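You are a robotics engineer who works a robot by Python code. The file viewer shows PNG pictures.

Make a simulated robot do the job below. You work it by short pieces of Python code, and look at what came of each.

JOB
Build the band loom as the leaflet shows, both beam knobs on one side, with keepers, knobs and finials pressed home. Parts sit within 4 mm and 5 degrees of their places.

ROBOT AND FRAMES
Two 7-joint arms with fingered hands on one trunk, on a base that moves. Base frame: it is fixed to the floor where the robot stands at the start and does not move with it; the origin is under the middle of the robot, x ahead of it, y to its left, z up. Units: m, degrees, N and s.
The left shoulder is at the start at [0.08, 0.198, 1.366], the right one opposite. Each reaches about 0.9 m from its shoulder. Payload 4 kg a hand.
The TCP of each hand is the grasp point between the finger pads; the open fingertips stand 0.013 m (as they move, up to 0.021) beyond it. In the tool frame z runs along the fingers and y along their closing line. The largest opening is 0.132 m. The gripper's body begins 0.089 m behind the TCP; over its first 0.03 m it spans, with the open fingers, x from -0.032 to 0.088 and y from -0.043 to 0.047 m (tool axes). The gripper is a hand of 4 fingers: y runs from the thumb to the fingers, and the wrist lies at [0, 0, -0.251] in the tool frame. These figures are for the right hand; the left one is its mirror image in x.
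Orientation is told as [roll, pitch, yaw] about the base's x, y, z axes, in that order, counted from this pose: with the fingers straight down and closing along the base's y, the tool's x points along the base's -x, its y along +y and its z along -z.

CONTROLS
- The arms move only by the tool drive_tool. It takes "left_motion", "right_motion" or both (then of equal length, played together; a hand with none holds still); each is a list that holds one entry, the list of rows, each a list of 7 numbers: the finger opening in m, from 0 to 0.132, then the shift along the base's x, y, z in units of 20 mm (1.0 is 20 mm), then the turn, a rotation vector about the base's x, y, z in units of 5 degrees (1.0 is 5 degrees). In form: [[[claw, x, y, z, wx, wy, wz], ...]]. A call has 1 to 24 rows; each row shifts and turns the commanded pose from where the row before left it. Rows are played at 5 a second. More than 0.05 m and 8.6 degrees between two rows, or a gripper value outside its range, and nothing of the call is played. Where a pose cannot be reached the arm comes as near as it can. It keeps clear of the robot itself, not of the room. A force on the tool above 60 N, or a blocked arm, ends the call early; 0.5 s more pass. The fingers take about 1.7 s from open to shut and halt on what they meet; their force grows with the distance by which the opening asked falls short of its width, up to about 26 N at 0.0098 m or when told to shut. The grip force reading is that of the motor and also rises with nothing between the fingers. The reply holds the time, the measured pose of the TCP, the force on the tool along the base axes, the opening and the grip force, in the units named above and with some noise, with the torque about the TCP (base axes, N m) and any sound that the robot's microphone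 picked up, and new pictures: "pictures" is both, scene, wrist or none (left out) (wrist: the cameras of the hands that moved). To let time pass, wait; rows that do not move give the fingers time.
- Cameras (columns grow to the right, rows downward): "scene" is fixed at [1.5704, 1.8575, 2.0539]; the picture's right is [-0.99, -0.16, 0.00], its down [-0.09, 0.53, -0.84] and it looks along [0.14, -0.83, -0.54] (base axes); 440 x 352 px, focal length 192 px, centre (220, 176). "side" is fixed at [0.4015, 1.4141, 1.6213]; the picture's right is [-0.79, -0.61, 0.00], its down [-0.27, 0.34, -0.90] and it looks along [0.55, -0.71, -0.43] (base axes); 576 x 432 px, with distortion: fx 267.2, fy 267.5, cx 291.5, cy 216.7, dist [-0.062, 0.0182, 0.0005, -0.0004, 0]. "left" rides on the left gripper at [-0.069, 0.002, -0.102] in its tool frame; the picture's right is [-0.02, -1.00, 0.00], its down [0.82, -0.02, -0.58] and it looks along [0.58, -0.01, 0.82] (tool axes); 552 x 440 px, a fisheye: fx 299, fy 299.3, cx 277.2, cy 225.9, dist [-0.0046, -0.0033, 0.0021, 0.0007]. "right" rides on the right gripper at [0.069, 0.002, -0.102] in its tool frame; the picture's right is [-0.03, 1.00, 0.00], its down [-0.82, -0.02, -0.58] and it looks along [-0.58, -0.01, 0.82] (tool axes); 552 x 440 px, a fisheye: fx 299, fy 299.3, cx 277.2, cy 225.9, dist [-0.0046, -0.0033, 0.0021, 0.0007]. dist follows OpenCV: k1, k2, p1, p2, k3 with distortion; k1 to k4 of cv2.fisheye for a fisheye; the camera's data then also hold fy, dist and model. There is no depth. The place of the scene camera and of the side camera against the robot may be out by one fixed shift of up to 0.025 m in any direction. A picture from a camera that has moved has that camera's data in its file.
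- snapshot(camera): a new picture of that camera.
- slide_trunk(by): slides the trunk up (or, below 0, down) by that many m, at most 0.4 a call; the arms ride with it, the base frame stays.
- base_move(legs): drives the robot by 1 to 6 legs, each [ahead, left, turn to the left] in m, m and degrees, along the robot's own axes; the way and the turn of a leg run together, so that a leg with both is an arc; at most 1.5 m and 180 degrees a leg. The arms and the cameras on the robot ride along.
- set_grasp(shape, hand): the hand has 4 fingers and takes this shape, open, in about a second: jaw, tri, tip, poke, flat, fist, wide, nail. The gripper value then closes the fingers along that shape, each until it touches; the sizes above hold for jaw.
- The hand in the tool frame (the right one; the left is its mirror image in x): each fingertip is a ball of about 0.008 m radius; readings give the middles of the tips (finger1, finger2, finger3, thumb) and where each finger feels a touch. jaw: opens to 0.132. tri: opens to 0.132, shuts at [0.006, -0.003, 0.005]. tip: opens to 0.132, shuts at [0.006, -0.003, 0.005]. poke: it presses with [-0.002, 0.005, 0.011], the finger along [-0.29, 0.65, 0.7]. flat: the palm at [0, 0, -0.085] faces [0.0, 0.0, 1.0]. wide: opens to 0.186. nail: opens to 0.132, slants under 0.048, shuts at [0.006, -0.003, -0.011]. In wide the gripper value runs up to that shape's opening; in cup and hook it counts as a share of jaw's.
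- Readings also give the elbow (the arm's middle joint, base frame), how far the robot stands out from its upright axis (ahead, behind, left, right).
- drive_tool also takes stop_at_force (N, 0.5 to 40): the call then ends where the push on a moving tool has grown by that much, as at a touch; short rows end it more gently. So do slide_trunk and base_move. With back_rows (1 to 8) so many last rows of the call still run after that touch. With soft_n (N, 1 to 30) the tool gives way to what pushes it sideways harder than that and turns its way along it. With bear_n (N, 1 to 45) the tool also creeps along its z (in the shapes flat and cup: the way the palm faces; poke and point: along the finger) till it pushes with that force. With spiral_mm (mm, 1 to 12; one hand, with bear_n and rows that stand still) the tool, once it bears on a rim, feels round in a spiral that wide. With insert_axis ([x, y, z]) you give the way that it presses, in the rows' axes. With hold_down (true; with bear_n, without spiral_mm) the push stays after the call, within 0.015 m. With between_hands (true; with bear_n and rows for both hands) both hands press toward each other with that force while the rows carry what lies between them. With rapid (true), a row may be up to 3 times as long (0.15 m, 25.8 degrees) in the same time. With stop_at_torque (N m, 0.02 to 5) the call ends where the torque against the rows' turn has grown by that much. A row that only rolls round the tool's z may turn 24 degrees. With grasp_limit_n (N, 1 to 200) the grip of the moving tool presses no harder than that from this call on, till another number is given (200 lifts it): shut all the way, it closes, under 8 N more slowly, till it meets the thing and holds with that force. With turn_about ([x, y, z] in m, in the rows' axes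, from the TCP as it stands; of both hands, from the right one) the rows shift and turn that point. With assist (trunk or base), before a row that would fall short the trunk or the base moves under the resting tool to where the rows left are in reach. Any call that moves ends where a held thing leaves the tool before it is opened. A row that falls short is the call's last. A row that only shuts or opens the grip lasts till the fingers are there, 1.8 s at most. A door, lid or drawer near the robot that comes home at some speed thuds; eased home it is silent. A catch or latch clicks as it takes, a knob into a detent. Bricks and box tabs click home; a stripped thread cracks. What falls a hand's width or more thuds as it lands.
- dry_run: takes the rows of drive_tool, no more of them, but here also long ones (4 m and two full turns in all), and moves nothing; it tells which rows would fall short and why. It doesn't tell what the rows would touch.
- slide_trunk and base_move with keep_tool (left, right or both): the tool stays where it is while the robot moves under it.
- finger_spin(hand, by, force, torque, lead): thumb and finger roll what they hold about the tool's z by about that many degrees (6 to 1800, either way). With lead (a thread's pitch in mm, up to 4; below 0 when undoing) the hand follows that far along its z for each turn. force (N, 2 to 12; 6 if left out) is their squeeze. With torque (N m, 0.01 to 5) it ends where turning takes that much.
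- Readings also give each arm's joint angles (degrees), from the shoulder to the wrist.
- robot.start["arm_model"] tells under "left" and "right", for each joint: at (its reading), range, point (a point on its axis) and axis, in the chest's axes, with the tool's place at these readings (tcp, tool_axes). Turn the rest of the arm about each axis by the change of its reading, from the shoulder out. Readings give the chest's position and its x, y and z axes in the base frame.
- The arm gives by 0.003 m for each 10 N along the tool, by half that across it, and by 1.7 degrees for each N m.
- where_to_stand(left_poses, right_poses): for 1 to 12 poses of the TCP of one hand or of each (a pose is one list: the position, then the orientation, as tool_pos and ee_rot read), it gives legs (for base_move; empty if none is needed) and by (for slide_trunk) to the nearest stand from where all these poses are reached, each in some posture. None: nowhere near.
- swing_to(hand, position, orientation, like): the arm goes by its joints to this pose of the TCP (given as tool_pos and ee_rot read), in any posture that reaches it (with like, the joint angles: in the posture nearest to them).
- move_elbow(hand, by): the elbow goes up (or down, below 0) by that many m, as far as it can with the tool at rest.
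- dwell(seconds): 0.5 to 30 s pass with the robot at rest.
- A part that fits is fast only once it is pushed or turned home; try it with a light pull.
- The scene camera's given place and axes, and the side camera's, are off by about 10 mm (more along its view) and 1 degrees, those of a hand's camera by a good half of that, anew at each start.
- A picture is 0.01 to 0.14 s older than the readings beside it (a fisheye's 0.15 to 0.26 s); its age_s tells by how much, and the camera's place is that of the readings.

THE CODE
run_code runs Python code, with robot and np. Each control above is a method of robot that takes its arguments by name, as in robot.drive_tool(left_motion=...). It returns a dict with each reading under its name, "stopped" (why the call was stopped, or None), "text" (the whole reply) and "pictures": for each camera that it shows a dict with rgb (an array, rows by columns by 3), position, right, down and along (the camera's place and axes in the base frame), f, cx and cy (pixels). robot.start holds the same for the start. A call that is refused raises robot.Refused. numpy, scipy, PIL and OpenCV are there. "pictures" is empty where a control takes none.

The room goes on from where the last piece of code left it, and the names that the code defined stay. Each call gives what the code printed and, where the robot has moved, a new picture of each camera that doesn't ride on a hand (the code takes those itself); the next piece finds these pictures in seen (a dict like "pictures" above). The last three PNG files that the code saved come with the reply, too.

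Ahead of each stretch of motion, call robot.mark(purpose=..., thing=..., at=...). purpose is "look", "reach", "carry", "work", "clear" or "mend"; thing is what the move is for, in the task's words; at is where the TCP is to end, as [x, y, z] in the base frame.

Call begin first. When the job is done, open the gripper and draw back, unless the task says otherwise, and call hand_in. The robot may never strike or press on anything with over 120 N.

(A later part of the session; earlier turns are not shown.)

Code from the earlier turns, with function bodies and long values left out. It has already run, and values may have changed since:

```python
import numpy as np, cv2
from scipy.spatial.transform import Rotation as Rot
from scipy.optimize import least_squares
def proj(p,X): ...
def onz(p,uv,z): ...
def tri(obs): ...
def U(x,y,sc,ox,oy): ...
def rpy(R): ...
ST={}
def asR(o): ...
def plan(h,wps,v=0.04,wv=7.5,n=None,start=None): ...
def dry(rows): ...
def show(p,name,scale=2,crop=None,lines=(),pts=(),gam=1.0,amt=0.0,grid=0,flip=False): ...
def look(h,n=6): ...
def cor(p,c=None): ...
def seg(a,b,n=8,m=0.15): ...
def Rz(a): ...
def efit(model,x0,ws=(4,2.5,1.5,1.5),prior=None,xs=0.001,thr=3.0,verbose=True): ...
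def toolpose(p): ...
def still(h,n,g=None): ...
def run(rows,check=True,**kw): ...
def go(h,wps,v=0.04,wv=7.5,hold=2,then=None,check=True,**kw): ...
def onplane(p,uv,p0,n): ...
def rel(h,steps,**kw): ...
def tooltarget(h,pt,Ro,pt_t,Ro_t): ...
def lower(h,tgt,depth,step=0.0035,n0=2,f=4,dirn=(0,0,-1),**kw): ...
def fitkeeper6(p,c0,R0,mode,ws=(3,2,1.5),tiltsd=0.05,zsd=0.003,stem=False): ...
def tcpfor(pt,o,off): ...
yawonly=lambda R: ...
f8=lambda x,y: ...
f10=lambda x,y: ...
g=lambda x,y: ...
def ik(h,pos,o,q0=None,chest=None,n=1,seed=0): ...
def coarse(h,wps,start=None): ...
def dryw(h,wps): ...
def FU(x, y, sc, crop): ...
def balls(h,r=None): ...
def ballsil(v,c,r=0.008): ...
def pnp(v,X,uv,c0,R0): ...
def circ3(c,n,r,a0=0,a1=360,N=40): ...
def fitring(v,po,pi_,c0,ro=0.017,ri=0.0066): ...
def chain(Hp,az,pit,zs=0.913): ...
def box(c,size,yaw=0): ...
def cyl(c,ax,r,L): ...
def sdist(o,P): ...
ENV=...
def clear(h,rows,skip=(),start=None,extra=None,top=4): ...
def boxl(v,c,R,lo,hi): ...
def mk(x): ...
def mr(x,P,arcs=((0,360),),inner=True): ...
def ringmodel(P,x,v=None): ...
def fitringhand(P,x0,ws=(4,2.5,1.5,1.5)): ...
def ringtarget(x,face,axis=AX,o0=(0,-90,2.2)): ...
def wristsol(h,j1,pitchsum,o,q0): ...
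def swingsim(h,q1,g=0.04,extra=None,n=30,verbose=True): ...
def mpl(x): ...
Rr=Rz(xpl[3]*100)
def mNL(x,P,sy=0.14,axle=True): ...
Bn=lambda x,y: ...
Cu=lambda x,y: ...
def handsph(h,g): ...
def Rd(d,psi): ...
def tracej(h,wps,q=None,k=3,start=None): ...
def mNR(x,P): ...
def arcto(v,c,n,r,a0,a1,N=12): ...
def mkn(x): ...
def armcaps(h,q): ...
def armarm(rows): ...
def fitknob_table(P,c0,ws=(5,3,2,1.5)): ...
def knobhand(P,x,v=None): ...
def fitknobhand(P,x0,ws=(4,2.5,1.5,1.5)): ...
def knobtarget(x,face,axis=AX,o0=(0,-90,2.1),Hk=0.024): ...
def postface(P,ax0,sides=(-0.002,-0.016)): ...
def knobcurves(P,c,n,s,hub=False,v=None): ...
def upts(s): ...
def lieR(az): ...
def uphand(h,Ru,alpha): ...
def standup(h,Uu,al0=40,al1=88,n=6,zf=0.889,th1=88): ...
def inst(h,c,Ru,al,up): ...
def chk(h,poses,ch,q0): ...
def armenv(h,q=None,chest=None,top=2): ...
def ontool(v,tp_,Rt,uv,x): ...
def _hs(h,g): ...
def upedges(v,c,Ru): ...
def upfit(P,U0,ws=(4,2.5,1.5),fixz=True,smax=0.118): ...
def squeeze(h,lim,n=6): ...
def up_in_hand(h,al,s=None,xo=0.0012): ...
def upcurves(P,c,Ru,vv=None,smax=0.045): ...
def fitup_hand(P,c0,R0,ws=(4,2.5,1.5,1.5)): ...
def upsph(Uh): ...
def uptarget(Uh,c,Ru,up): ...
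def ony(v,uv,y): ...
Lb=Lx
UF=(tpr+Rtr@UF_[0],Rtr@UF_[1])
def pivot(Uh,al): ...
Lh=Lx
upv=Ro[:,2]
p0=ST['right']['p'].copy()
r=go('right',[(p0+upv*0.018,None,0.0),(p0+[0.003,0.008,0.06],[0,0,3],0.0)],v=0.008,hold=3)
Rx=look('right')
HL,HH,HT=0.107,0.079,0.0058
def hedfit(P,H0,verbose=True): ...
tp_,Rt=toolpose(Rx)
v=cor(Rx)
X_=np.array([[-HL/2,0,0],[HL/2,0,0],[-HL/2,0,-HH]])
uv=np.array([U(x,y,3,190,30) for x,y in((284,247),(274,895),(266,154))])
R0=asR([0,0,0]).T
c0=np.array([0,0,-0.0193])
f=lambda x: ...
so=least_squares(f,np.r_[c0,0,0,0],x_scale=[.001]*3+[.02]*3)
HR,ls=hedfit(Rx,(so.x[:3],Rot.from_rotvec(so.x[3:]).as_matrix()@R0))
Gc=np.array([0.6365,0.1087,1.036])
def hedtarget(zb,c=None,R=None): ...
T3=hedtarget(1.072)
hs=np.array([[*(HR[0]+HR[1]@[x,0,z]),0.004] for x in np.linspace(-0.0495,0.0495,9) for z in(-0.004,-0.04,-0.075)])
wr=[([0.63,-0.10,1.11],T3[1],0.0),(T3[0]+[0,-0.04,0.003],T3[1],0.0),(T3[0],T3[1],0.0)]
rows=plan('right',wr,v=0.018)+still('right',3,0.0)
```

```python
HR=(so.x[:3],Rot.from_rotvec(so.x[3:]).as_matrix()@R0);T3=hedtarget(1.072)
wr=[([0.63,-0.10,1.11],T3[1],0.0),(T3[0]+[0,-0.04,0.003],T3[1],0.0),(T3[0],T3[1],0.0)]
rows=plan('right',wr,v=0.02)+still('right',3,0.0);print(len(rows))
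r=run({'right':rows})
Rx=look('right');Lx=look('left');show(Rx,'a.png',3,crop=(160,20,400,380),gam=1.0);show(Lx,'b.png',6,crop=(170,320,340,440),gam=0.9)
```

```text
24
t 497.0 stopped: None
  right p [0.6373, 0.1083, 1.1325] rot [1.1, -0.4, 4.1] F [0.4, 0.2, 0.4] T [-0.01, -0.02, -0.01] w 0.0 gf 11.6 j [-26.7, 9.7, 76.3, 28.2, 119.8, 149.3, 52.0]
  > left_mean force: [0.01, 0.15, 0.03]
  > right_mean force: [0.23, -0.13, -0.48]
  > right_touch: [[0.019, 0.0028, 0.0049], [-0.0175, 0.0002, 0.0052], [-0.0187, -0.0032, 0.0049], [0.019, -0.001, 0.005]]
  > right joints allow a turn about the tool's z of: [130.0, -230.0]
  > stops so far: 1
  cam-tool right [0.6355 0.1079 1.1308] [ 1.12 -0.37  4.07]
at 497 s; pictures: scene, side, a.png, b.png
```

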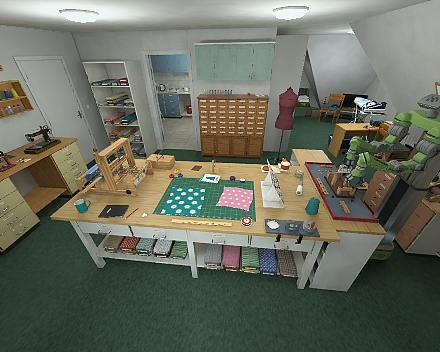

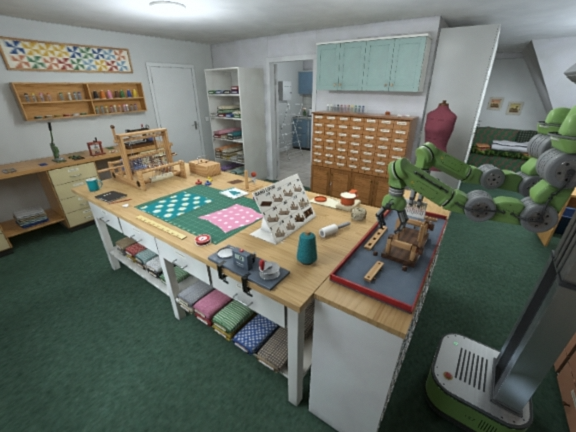

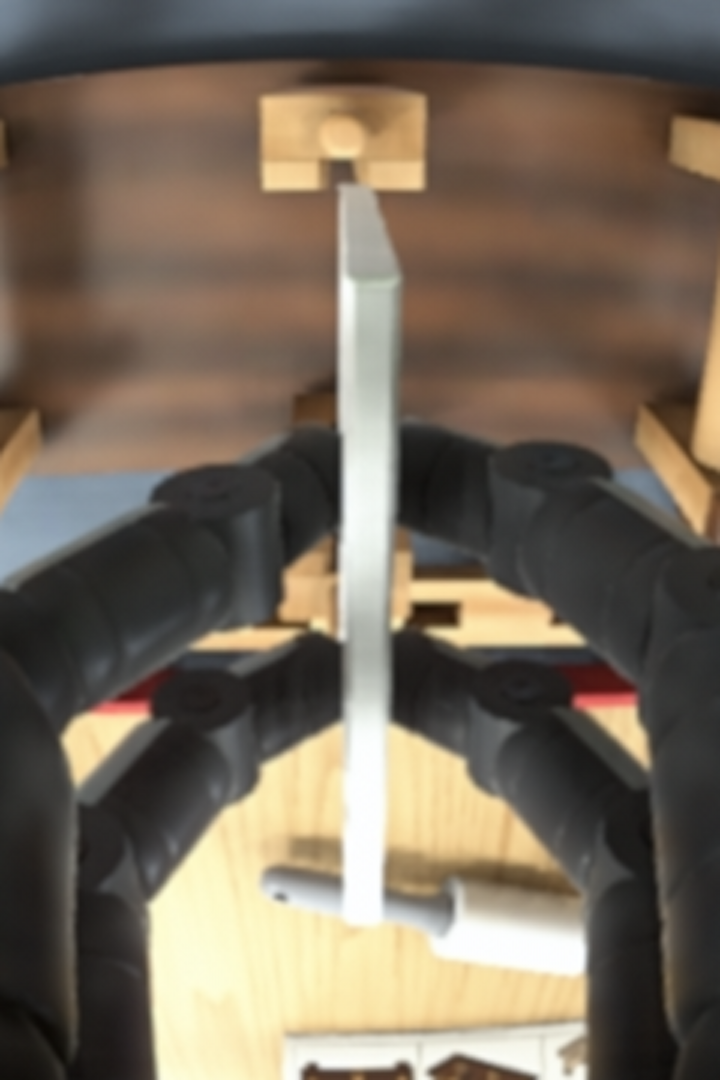

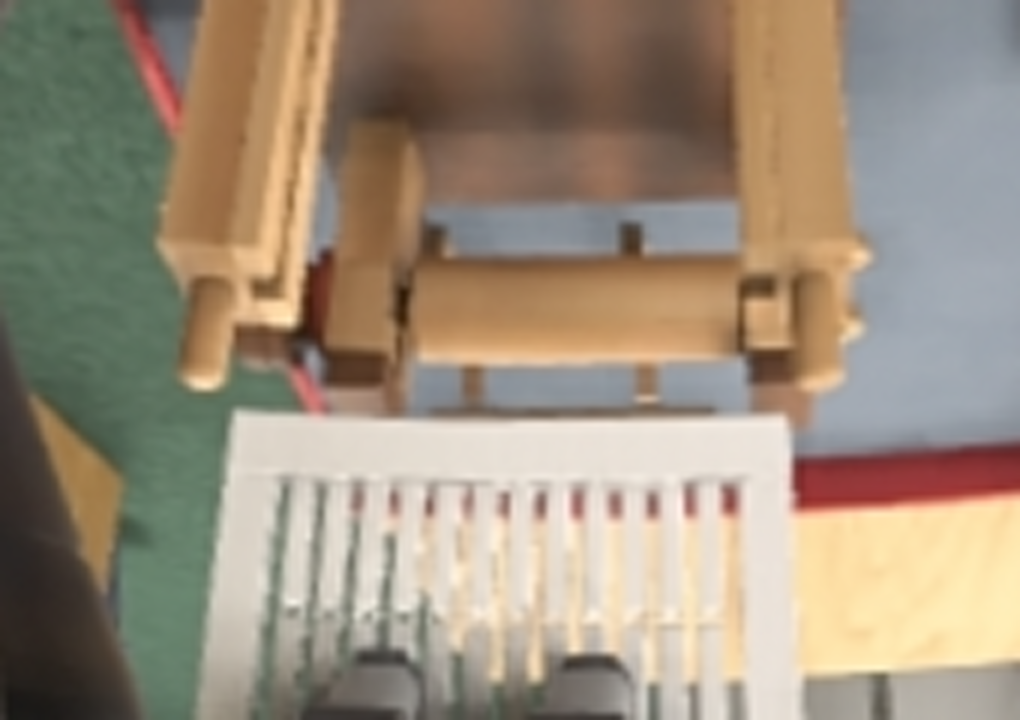

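```python
vr=cor(Rx);vl=cor(Lx);tp_,Rt=toolpose(Rx)
UN=(np.array([0.5785,0.1065,0.9146]),Rr)
show(Rx,'a.png',12,crop=(235,42,315,122),gam=1.0,amt=0.5);show(Rx,'b.png',10,crop=(240,140,315,245),gam=0.8,amt=0.5,lines=upedges(vr,*UF))
for z in(1.034,1.036):
    q=[onz(vr,U(x,y,3,160,20),z)[0] for x,y in((261,95),(427,93),(262,190),(425,190))];print(np.round(q,4),np.mean(q,0).round(4))
print('heddle bottom ends',[(tp_+Rt@(HR[0]+HR[1]@[s*HL/2,0,-HH])).round(4) for s in(-1,1)])
n_=Rr@[0,1,0];p0=np.array([0.6365,0.1087,1.05])
for nm,pts,o in(('pins',((202,380),(820,380)),0),('heddle',((234,412),(788,414),(197,715),(803,715)),0.003),('groove bottoms',((232,290),(790,285)),0.005),('faces',((275,247),(741,245)),0.0178)):
    print(nm,[onplane(vl,U(x,y,6,170,320),p0+n_*o,n_)[0].round(4) for x,y in pts])
```

```text
[[0.5657 0.0858 1.034 ]
 [0.564  0.1224 1.034 ]
 [0.588  0.0864 1.034 ]
 [0.5868 0.1232 1.034 ]] [0.5761 0.1044 1.034 ]
[[0.5656 0.086  1.036 ]
 [0.5639 0.1222 1.036 ]
 [0.5878 0.0865 1.036 ]
 [0.5866 0.123  1.036 ]] [0.576  0.1044 1.036 ]
heddle bottom ends [array([0.5816, 0.1065, 1.0716]), array([0.6886, 0.1104, 1.0716])]
pins [array([0.5758, 0.1065, 1.0596]), array([0.6992, 0.111 , 1.0591])]
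heddle [array([0.5841, 0.1098, 1.0678]), array([0.6924, 0.1138, 1.0676]), array([0.5843, 0.1098, 1.1327]), array([0.6925, 0.1138, 1.1299])]
groove bottoms [array([0.5806, 0.1116, 1.0405]), array([0.694 , 0.1158, 1.0395])]
faces [array([0.5916, 0.1249, 1.0366]), array([0.684 , 0.1283, 1.0365])]
at 497 s; pictures: a.png, b.png
```

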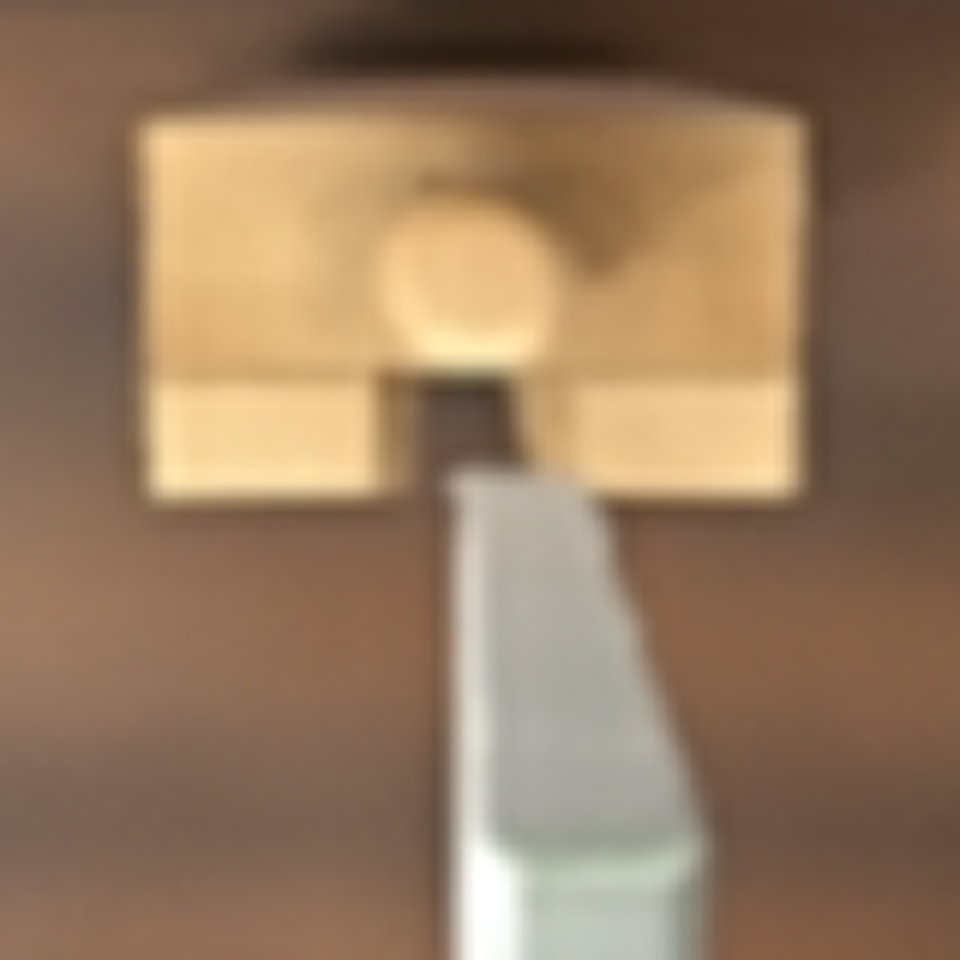

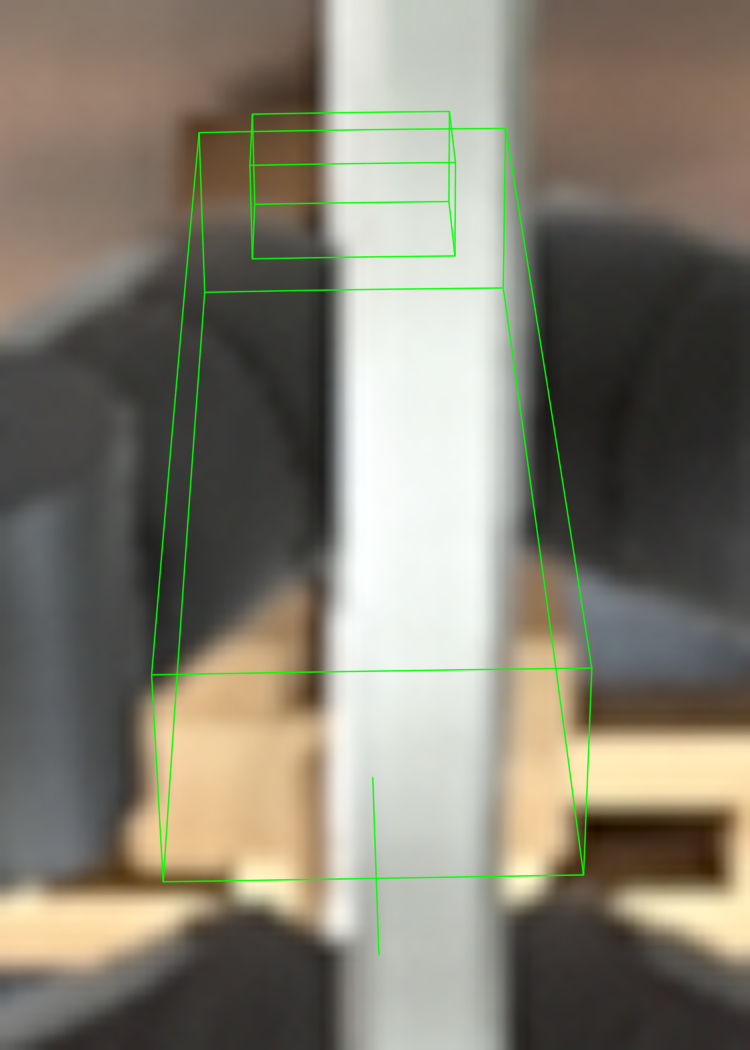

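```python
print(onz(vr,U(515,472,12,235,42),1.0716),onz(vr,U(470,375,12,235,42),1.036))
mid=ST['right']['p']+ST['right']['R']@(HR[0]+HR[1]@[0,0,-HH])
tg=tooltarget('right',mid,np.eye(3),mid+[0,-0.0015,-0.006],Rz(0.3))
r=lower('right',tg,0.024,step=0.004,n0=2,f=3)
Rx=look('right');Lx=look('left');show(Rx,'a.png',12,crop=(235,42,315,122),gam=1.0,amt=0.5);show(Lx,'b.png',6,crop=(170,320,340,440),gam=0.9);show(Rx,'c.png',3,crop=(160,20,400,380),gam=1.0)
```

```text
[[0.5815 0.106  1.0716]] [[0.5803 0.1042 1.036 ]]
t 499.9 stopped: None
  right p [0.6374, 0.1071, 1.1019] rot [1.1, -0.3, 4.5] F [0.5, -0.2, -0.5] T [0.01, 0.02, 0.0] w 0.0 gf 11.9 j [-26.6, 7.8, 71.6, 33.0, 123.0, 145.3, 54.5]
  > right_touch: [[0.0194, 0.0029, 0.0053], [-0.0183, 0.0011, 0.0035], [-0.0198, -0.003, 0.0053], [0.0176, -0.0011, 0.0046]]
  > right joints allow a turn about the tool's z of: [130.0, -240.0]
  > stops so far: 1
  cam-tool right [0.6357 0.1075 1.1005] [ 1.09 -0.38  4.56]
at 500 s; pictures: scene, side, a.png, b.png, c.png
```

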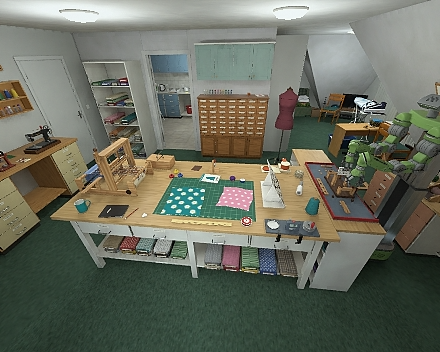

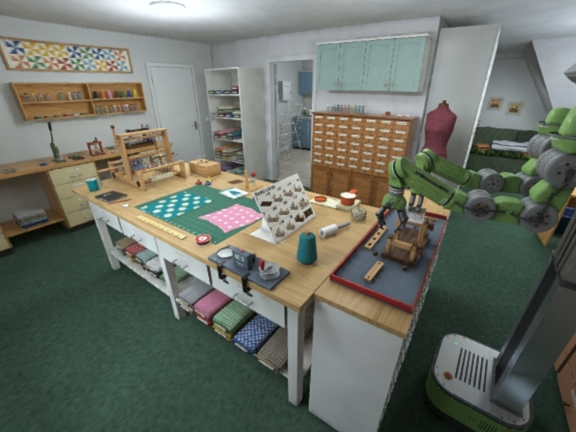

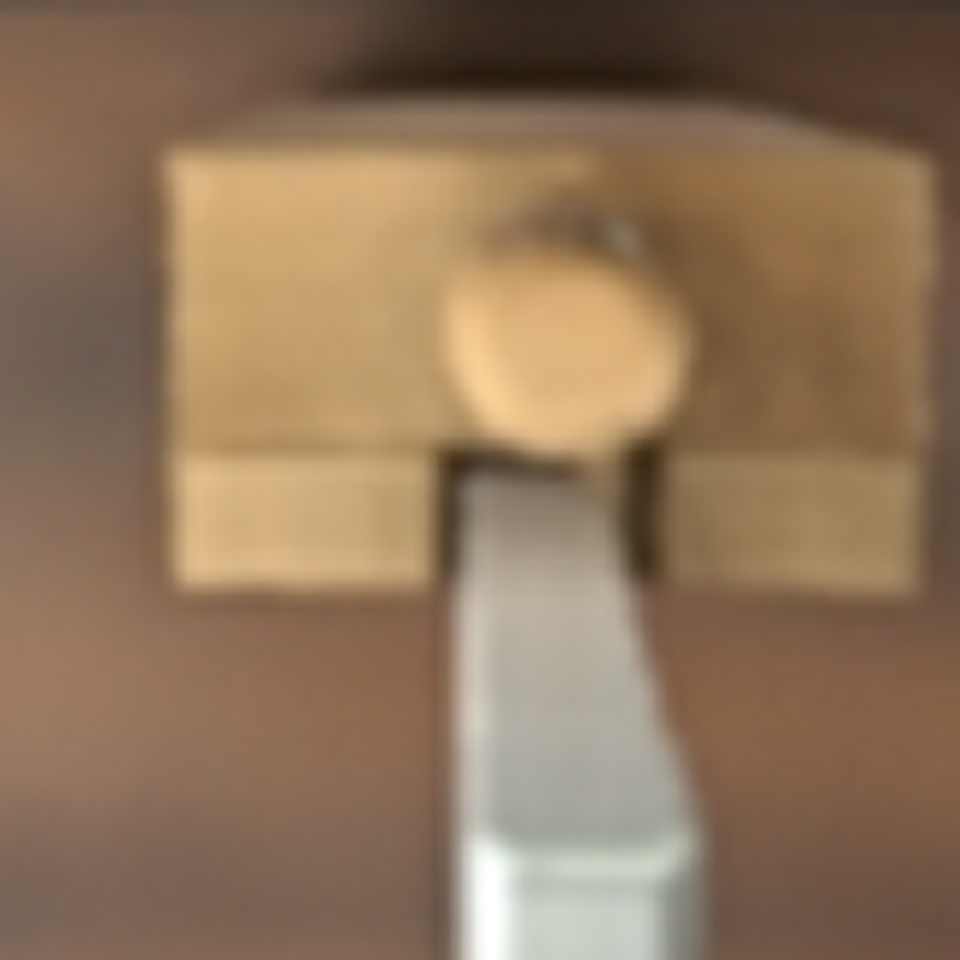

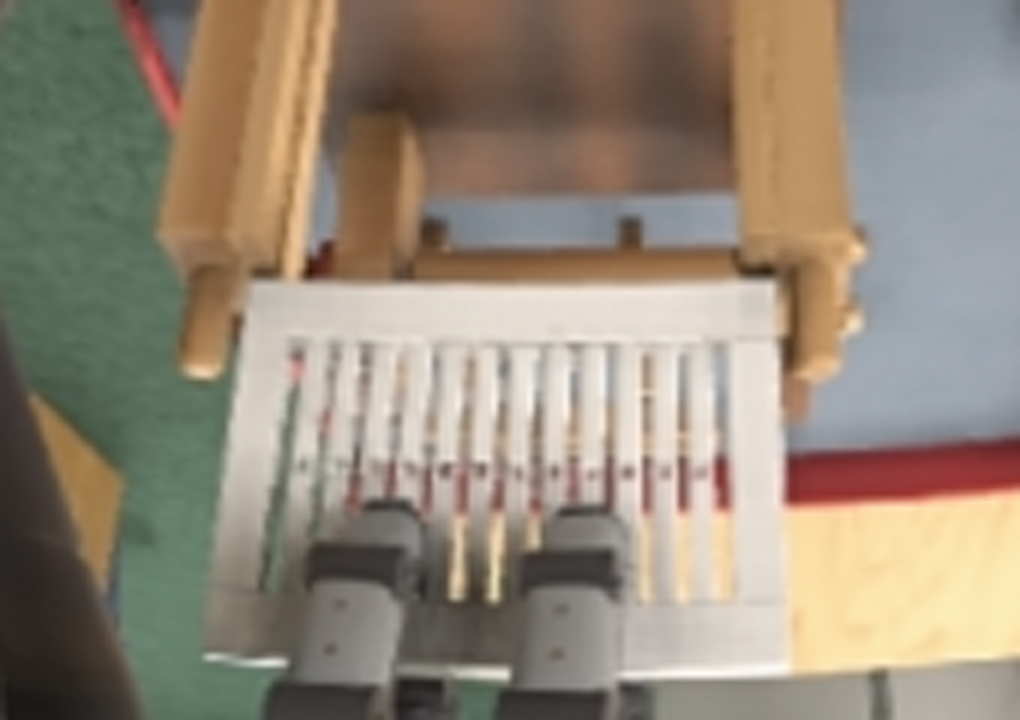

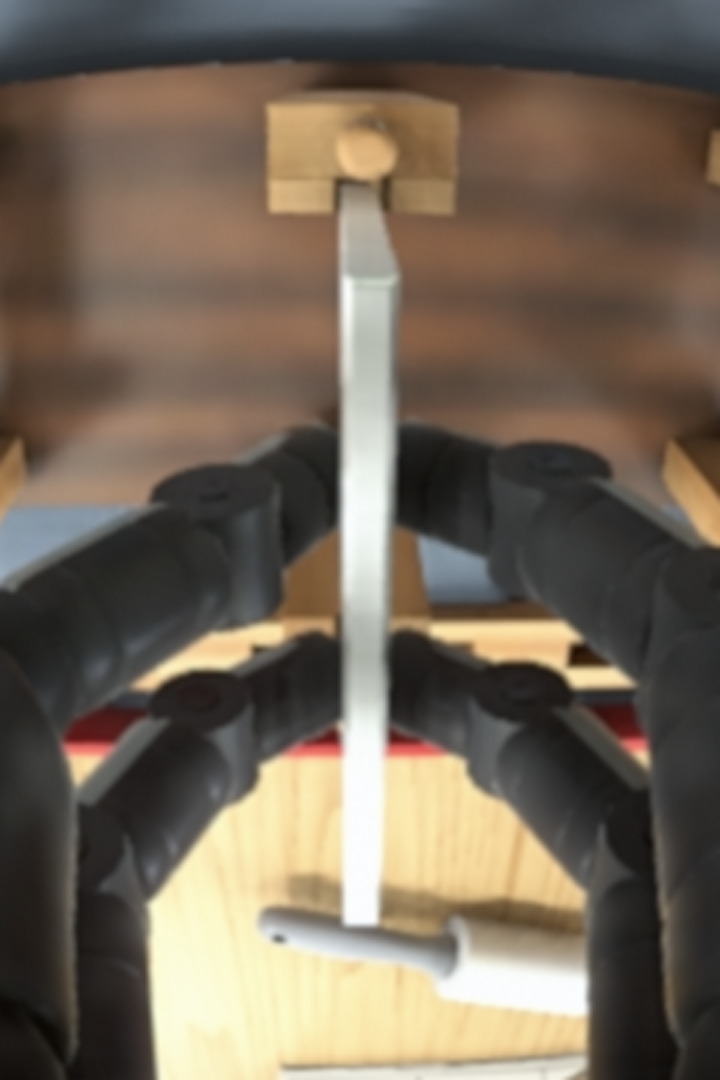

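```python
z0=ST['right']['p'][2]
robot.mark(purpose='carry',thing='heddle',at=[0.636,0.108,1.003])
tg=(ST['right']['p']+[0,0.0008,-0.002],ST['right']['R'])
r=lower('right',tg,0.04,step=0.004,n0=1,f=4)
print('down',z0-ST['right']['p'][2])
Rx=look('right');Lx=look('left');show(Lx,'b.png',6,crop=(170,290,340,440),gam=0.9);show(Rx,'c.png',3,crop=(160,20,400,380),gam=1.0)
```

```text
t 502.4 stopped: None
  right p [0.6386, 0.1082, 1.0591] rot [1.1, -0.3, 4.5] F [-0.1, -0.4, -1.6] T [0.01, 0.02, -0.04] w 0.0 gf 12.8 j [-26.6, 7.3, 63.9, 38.0, 127.8, 138.9, 59.4]
  > right_touch: [[0.0199, 0.0026, 0.0048], [-0.0182, 0.0002, 0.0044], [-0.0187, -0.0027, 0.0056], [0.0174, -0.0006, 0.0042]]
  > right joints allow a turn about the tool's z of: [130.0, -240.0]
  > stops so far: 1
  cam-tool right [0.6365 0.1075 1.0593] [ 1.1  -0.3   4.49]
down 0.04119128068042044
at 502 s; pictures: scene, side, b.png, c.png
```

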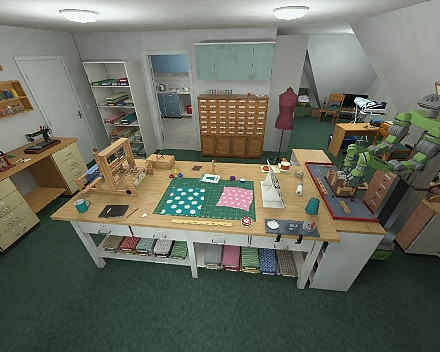

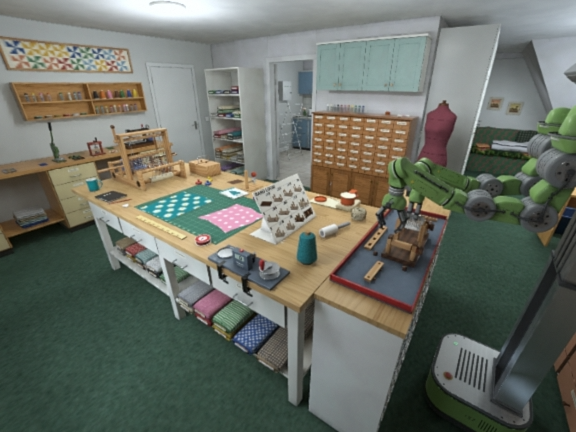

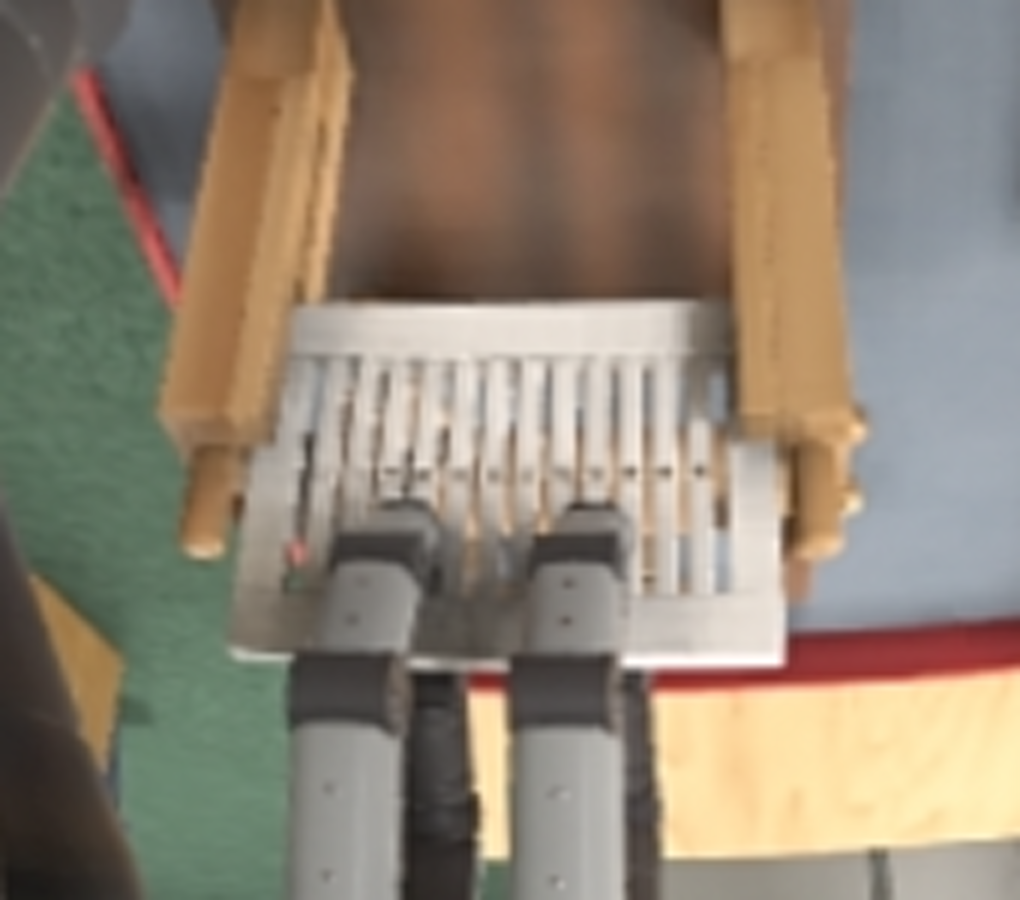

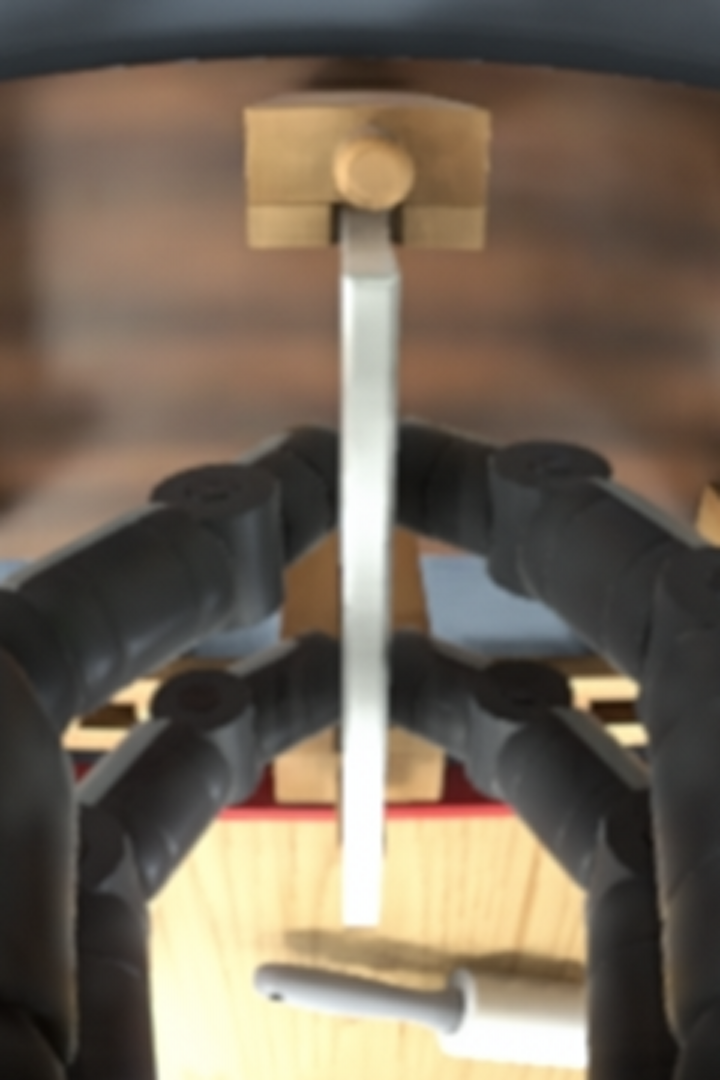

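```python
z0=ST['right']['p'][2]
r=rel('right',[(0,0,-0.005)]*10+[(0,0,-0.003)]*5,stop_at_force=4)
print('down',z0-ST['right']['p'][2])
Rx=look('right');Lx=look('left');show(Lx,'b.png',6,crop=(170,270,340,420),gam=0.9);show(Rx,'c.png',2,gam=1.0)
```

```text
t 505.4 stopped: stopped in row 13 (right hand): the force on the tool changed by as much as was asked; the commanded pose now lies on the row's line, as far along as the tool got
  right p [0.6377, 0.1087, 1.0104] rot [1.1, -0.3, 4.5] F [0.2, -0.3, -1.2] T [-0.02, 0.02, -0.03] w 0.0 gf 11.7 j [-26.6, 7.4, 55.1, 42.0, 133.7, 130.4, 65.2]
  > right_touch: [[0.0188, 0.0027, 0.0042], [-0.0179, 0.0005, 0.0041], [-0.0191, -0.0023, 0.0048], [0.0183, -0.0016, 0.0053]]
  > right joints allow a turn about the tool's z of: [120.0, -250.0]
  > stops so far: 1
  > stopped in row 13 (right hand): the force on the tool changed by as much as was asked; the commanded pose now lies on the row's line, as far along as the tool got
  cam-tool right [0.6364 0.1066 1.0092] [ 1.1  -0.27  4.5 ]
down 0.05013406223727057
at 505 s; pictures: scene, side, b.png, c.png
```

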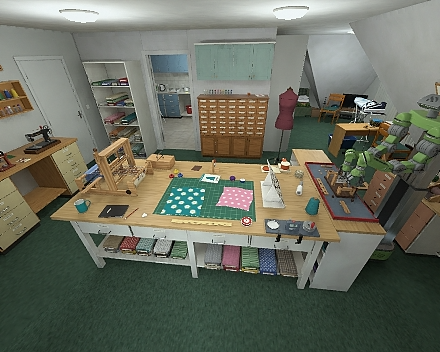

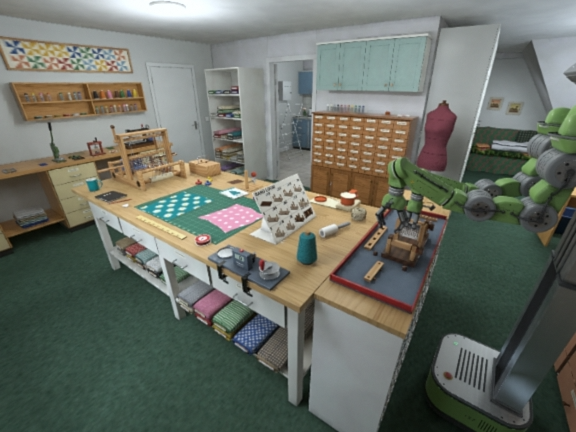

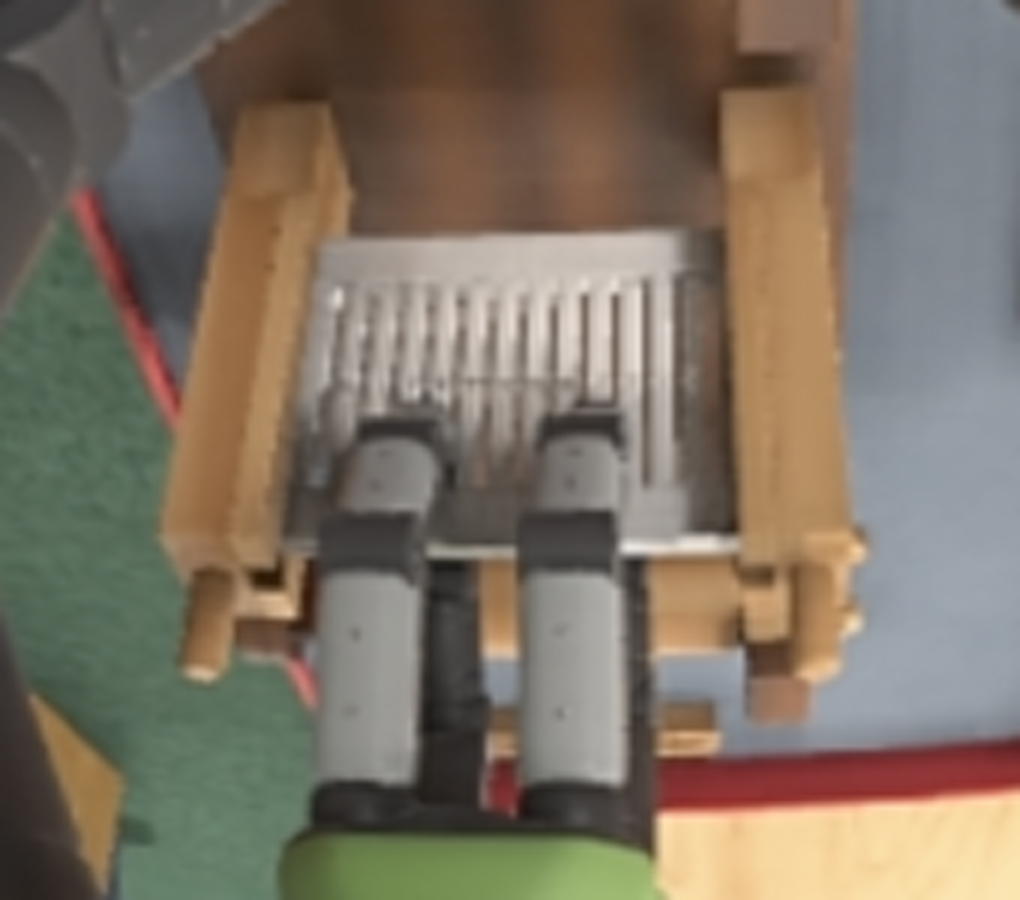

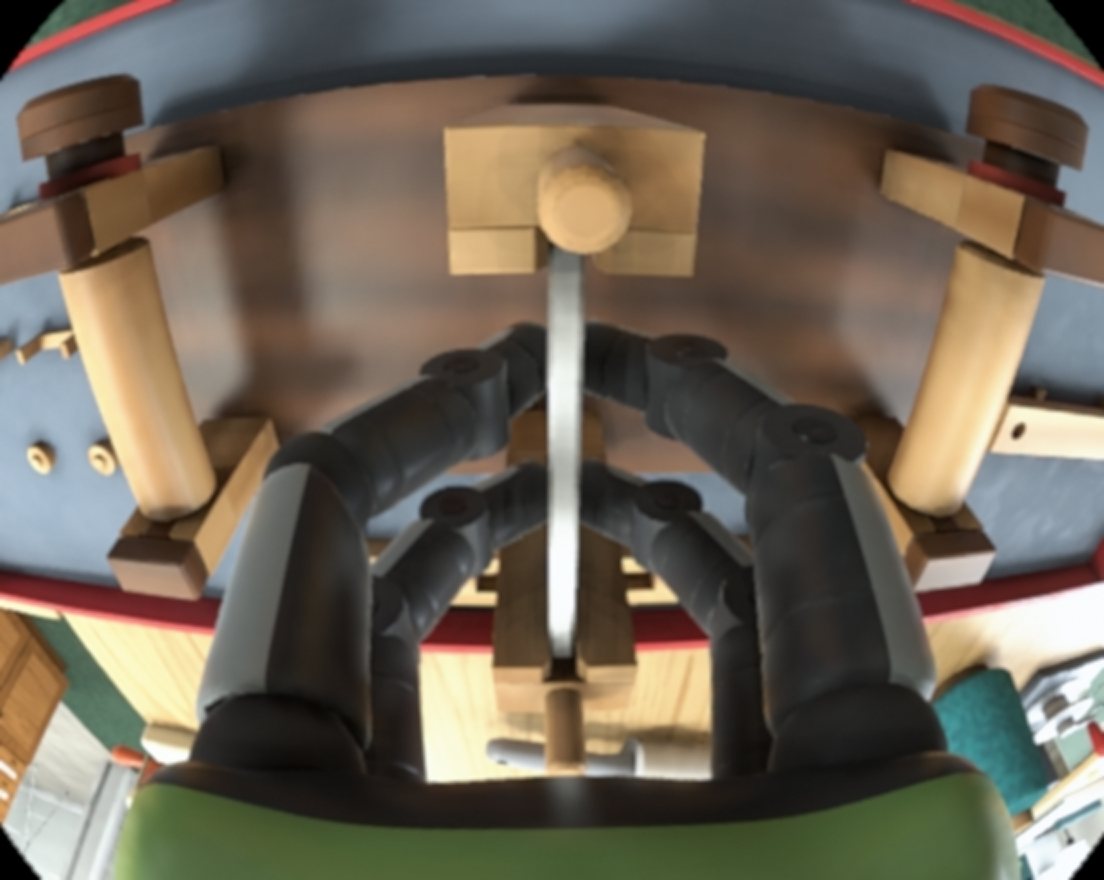

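```python
vl=cor(Lx);n_=Rr@[0,1,0];p0=np.array([0.6365,0.1087,1.05])
for nm,pts,o in(('heddle bottom',((340,238),(700,229)),0.003),('heddle top',((295,537),(730,538)),0.003),('groove end line',((270,196),(770,180)),0.0178),('foot',((285,103),(765,88)),0.0178),('top',((200,537),(790,533)),0.0178)):
    print(nm,[onplane(vl,U(x,y,6,170,270),p0+n_*o,n_)[0].round(4) for x,y in pts])
```

```text
heddle bottom [array([0.5942, 0.1101, 0.9441]), array([0.6799, 0.1133, 0.9438])]
heddle top [array([0.5935, 0.1101, 1.0266]), array([0.6842, 0.1135, 1.0274])]
groove end line [array([0.5793, 0.1244, 0.9432]), array([0.6959, 0.1287, 0.942 ])]
foot [array([0.5786, 0.1244, 0.9132]), array([0.6962, 0.1287, 0.9129])]
top [array([0.5772, 0.1243, 1.0356]), array([0.6955, 0.1287, 1.035 ])]
at 505 s; pictures: none, as the robot has not moved
```

```python
ENV['heddle']=box([0.637,0.1085,0.985],[0.107,0.006,0.083],2.1)
Lw2=Lx;vb=cor(Lb);vw=cor(Lx)
show(Lx,'a.png',5,crop=(260,0,340,145),gam=0.9)
for z in(0.906,0.912,0.916):
    h1,h2=[onz(vb,U(x,y,5,225,60),z)[0] for x,y in((156,170),(614,407))];C=[onz(vb,U(x,y,5,225,60),z)[0] for x,y in((125,88),(66,199),(698,387),(644,497))]
    print(z,h1.round(4),h2.round(4),np.linalg.norm(h1-h2).round(4),'L',np.linalg.norm(C[0]-C[2]).round(4),'W',np.linalg.norm(C[0]-C[1]).round(4),np.linalg.norm(C[2]-C[3]).round(4))
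```

```text
0.906 [0.6914 0.4913 0.906 ] [0.6897 0.3675 0.906 ] 0.1238 L 0.156 W 0.0306 0.0308
0.912 [0.6908 0.4906 0.912 ] [0.6891 0.3689 0.912 ] 0.1218 L 0.1534 W 0.0301 0.0303
0.916 [0.6905 0.4901 0.916 ] [0.6887 0.3698 0.916 ] 0.1204 L 0.1517 W 0.0297 0.03
at 505 s; pictures: a.png
```

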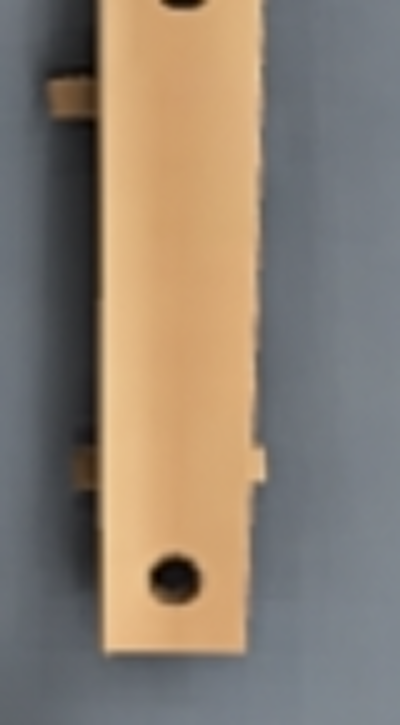

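```python
print(tri([(vb,U(614,407,5,225,60)),(vw,U(176,579,5,260,0))]))
print(tri([(vb,U(644,497,5,225,60)),(vw,U(104,654,5,260,0))]),tri([(vb,U(698,387,5,225,60)),(vw,U(246,653,5,260,0))]))
print('cradle',onz(vw,U(72,97,5,260,0),0.895).round(4),onz(vw,U(85,467,5,260,0),0.895).round(4),onz(vw,U(258,465,5,260,0),0.905).round(4))
print('finials',tri([(vb,U(833,276,2,0,0)),(cor(Lh),U(229,59,2,0,0))]),onz(vw,U(405,312,2,0,0),0.903))
print(ENV['bar'],ENV['fin1'],ENV['fin2'])
```

```text
(array([0.6894, 0.3684, 0.9104]), [array([ 0.1, -0. ]), array([-0.1, -0.1])])
(array([0.6747, 0.3457, 0.8891]), [array([ 0.2, -0. ]), array([-0.2, -0.1])]) (array([0.7043, 0.3514, 0.9076]), [array([ 0.1, -0. ]), array([-0.1, -0. ])])
cradle [[0.6703 0.4682 0.895 ]] [[0.6714 0.3893 0.895 ]] [[0.7063 0.3914 0.905 ]]
finials (array([0.7414, 0.2825, 0.892 ]), [array([-0.8,  1. ]), array([ 0.1, -1.6])]) [[0.587  0.3238 0.903 ]]
('b', array([0.69 , 0.427, 0.898]), array([0.015, 0.075, 0.009]), array([[ 0.9994, -0.0349,  0.    ],
       [ 0.0349,  0.9994,  0.    ],
       [ 0.    ,  0.    ,  1.    ]])) ('c', array([0.5847, 0.32  , 0.901 ]), array([0., 0., 1.]), 0.0105, 0.0125) ('c', array([0.7425, 0.283 , 0.9   ]), array([0., 0., 1.]), 0.011, 0.013)
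at 505 s; pictures: none, as the robot has not moved
```

```python
ENV['bar']=box([0.690,0.4295,0.903],[0.154,0.030,0.013],89.2)
p0=ST['right']['p'];R0=ST['right']['R']
wr=[(p0+[0,0,0.06],R0,0.03),([0.63,0.02,1.105],[0,-3,15],0.03),([0.62,-0.13,1.11],[0,-5,55],0.03)]
a=still('right',2,0.03)+plan('right',wr,v=0.03,start=(p0,R0,0.03))+still('right',2,0.03)
wl=[([0.688,0.425,1.0],[0,0,89.2],0.05),([0.690,0.4295,0.95],[0,0,89.2],0.05)]
b=plan('left',wl,v=0.02);b=still('left',len(a)-len(b)-3,0.05)+b+still('left',3,0.05)
rows={'left':b,'right':a};print(len(a),dry(rows));clear('right',a);clear('left',b);armarm(rows);tracej('right',wr);tracej('left',wl)
```

```text
17 every row is in reach
   clear heddle 8.7 mm row 0 [0.018, 0.023, 0.005]
   clear upN 19.5 mm row 0 [0.018, 0.023, 0.005]
   clear upF 21.9 mm row 0 [-0.018, -0.023, 0.005]
   clear pinN 27.8 mm row 5 [0.018, 0.023, 0.005]
   clear bar 31.3 mm row 13 [-0.018, -0.033, 0.005]
   clear floor 48.5 mm row 13 [-0.018, -0.033, 0.005]
   clear rimfar 93.0 mm row 13 [-0.018, -0.047, -0.013]
   clear fin1 100.2 mm row 13 [0.018, 0.047, -0.013]
arm-arm mm [152, 150, 172, 247, 270, 285, 292, 293, 293]
[0.636 0.107 1.069] 0.0 [-27.   7.  65.  38. 126. 141.  58.] elbow [ 0.37 -0.03  1.25]
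[0.63  0.02  1.105] 0.0 [-18.  -8.  84.  38. 122. 145.  35.] elbow [ 0.34 -0.07  1.26]
[ 0.62 -0.13  1.11] 0.0 [  4. -19.  95.  38. 127. 145. -25.] elbow [ 0.31 -0.13  1.27]
[0.688 0.425 1.   ] 0.0 [ 17.  16.  45.  43. 134. 129. -64.] elbow [0.4  0.34 1.22]
[0.69 0.43 0.95] 0.0 [ 17.  18.  36.  42. 140. 118. -58.] elbow [0.39 0.34 1.2 ]
at 505 s; pictures: scene, side
```

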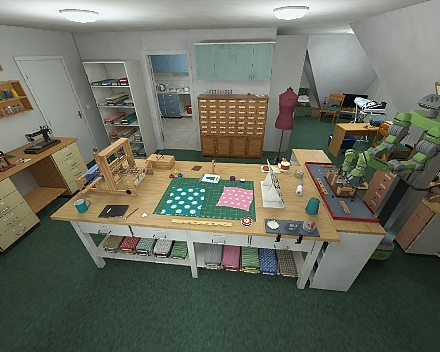

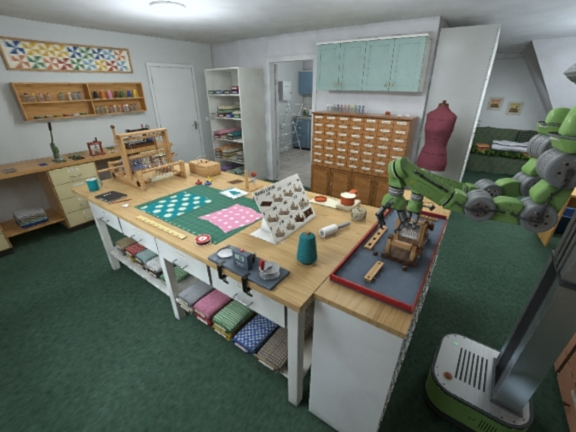

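```python
wr=[(p0+[0,0,0.06],R0,0.03),([0.635,0.02,1.105],[0,-3,20],0.04),([0.638,-0.15,1.12],[0,-14,86],0.06)]
a=still('right',2,0.03)+plan('right',wr,v=0.03,start=(p0,R0,0.03))+still('right',2,0.06)
b=plan('left',wl,v=0.02);b=still('left',len(a)-len(b)-3,0.05)+b+still('left',3,0.05)
rows={'left':b,'right':a};print(len(a),dry(rows));clear('right',a);tracej('right',wr)
robot.mark(purpose='reach',thing='top bar',at=[0.690,0.4295,0.95])
r=run(rows)
Lx=look('left');Rx=look('right');show(Lx,'a.png',2,gam=0.9);show(Rx,'b.png',2,gam=1.0)
```

```text
21 every row is in reach
   clear heddle 8.7 mm row 0 [0.018, 0.023, 0.005]
   clear upN 19.5 mm row 0 [0.018, 0.023, 0.005]
   clear upF 21.9 mm row 0 [-0.018, -0.023, 0.005]
   clear pinN 27.9 mm row 5 [0.018, 0.024, 0.005]
[0.636 0.107 1.069] 0.0 [-27.   7.  65.  38. 126. 141.  58.] elbow [ 0.37 -0.03  1.25]
[0.635 0.02  1.105] 0.0 [-17.  -6.  84.  37. 123. 144.  30.] elbow [ 0.34 -0.07  1.27]
[ 0.638 -0.15   1.12 ] 0.0 [ 12.  -8.  95.  23. 138. 144. -60.] elbow [ 0.34 -0.15  1.29]
t 511.8 stopped: None
  left p [0.6903, 0.4272, 0.9509] rot [-0.2, 0.1, 89.1] F [0.0, 0.9, -1.1] T [-0.03, -0.02, 0.02] w 0.05 gf 0.0 j [16.9, 15.7, 42.8, 38.3, 139.7, 119.0, -58.3]
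  right p [0.6388, -0.1492, 1.1219] rot [0.1, -14.1, 86.2] F [0.2, 0.7, -0.8] T [0.01, 0.01, -0.03] w 0.0597 gf 0.1 j [11.9, -6.4, 93.9, 24.9, 133.4, 150.1, -63.8]
  > left_mean force: [-0.05, -0.06, -0.01]
  > right_mean force: [0.07, -0.2, 0.17]
  > left joints allow a turn about the tool's z of: [120.0, -230.0]
  > right joints allow a turn about the tool's z of: [240.0, -110.0]
  > stops so far: 1
  cam-tool left [0.689  0.4278 0.9521] [-0.07 -0.06 89.2 ]
  cam-tool right [ 0.6384 -0.1507  1.1218] [  0.13 -14.09  86.05]
at 512 s; pictures: scene, side, a.png, b.png
```

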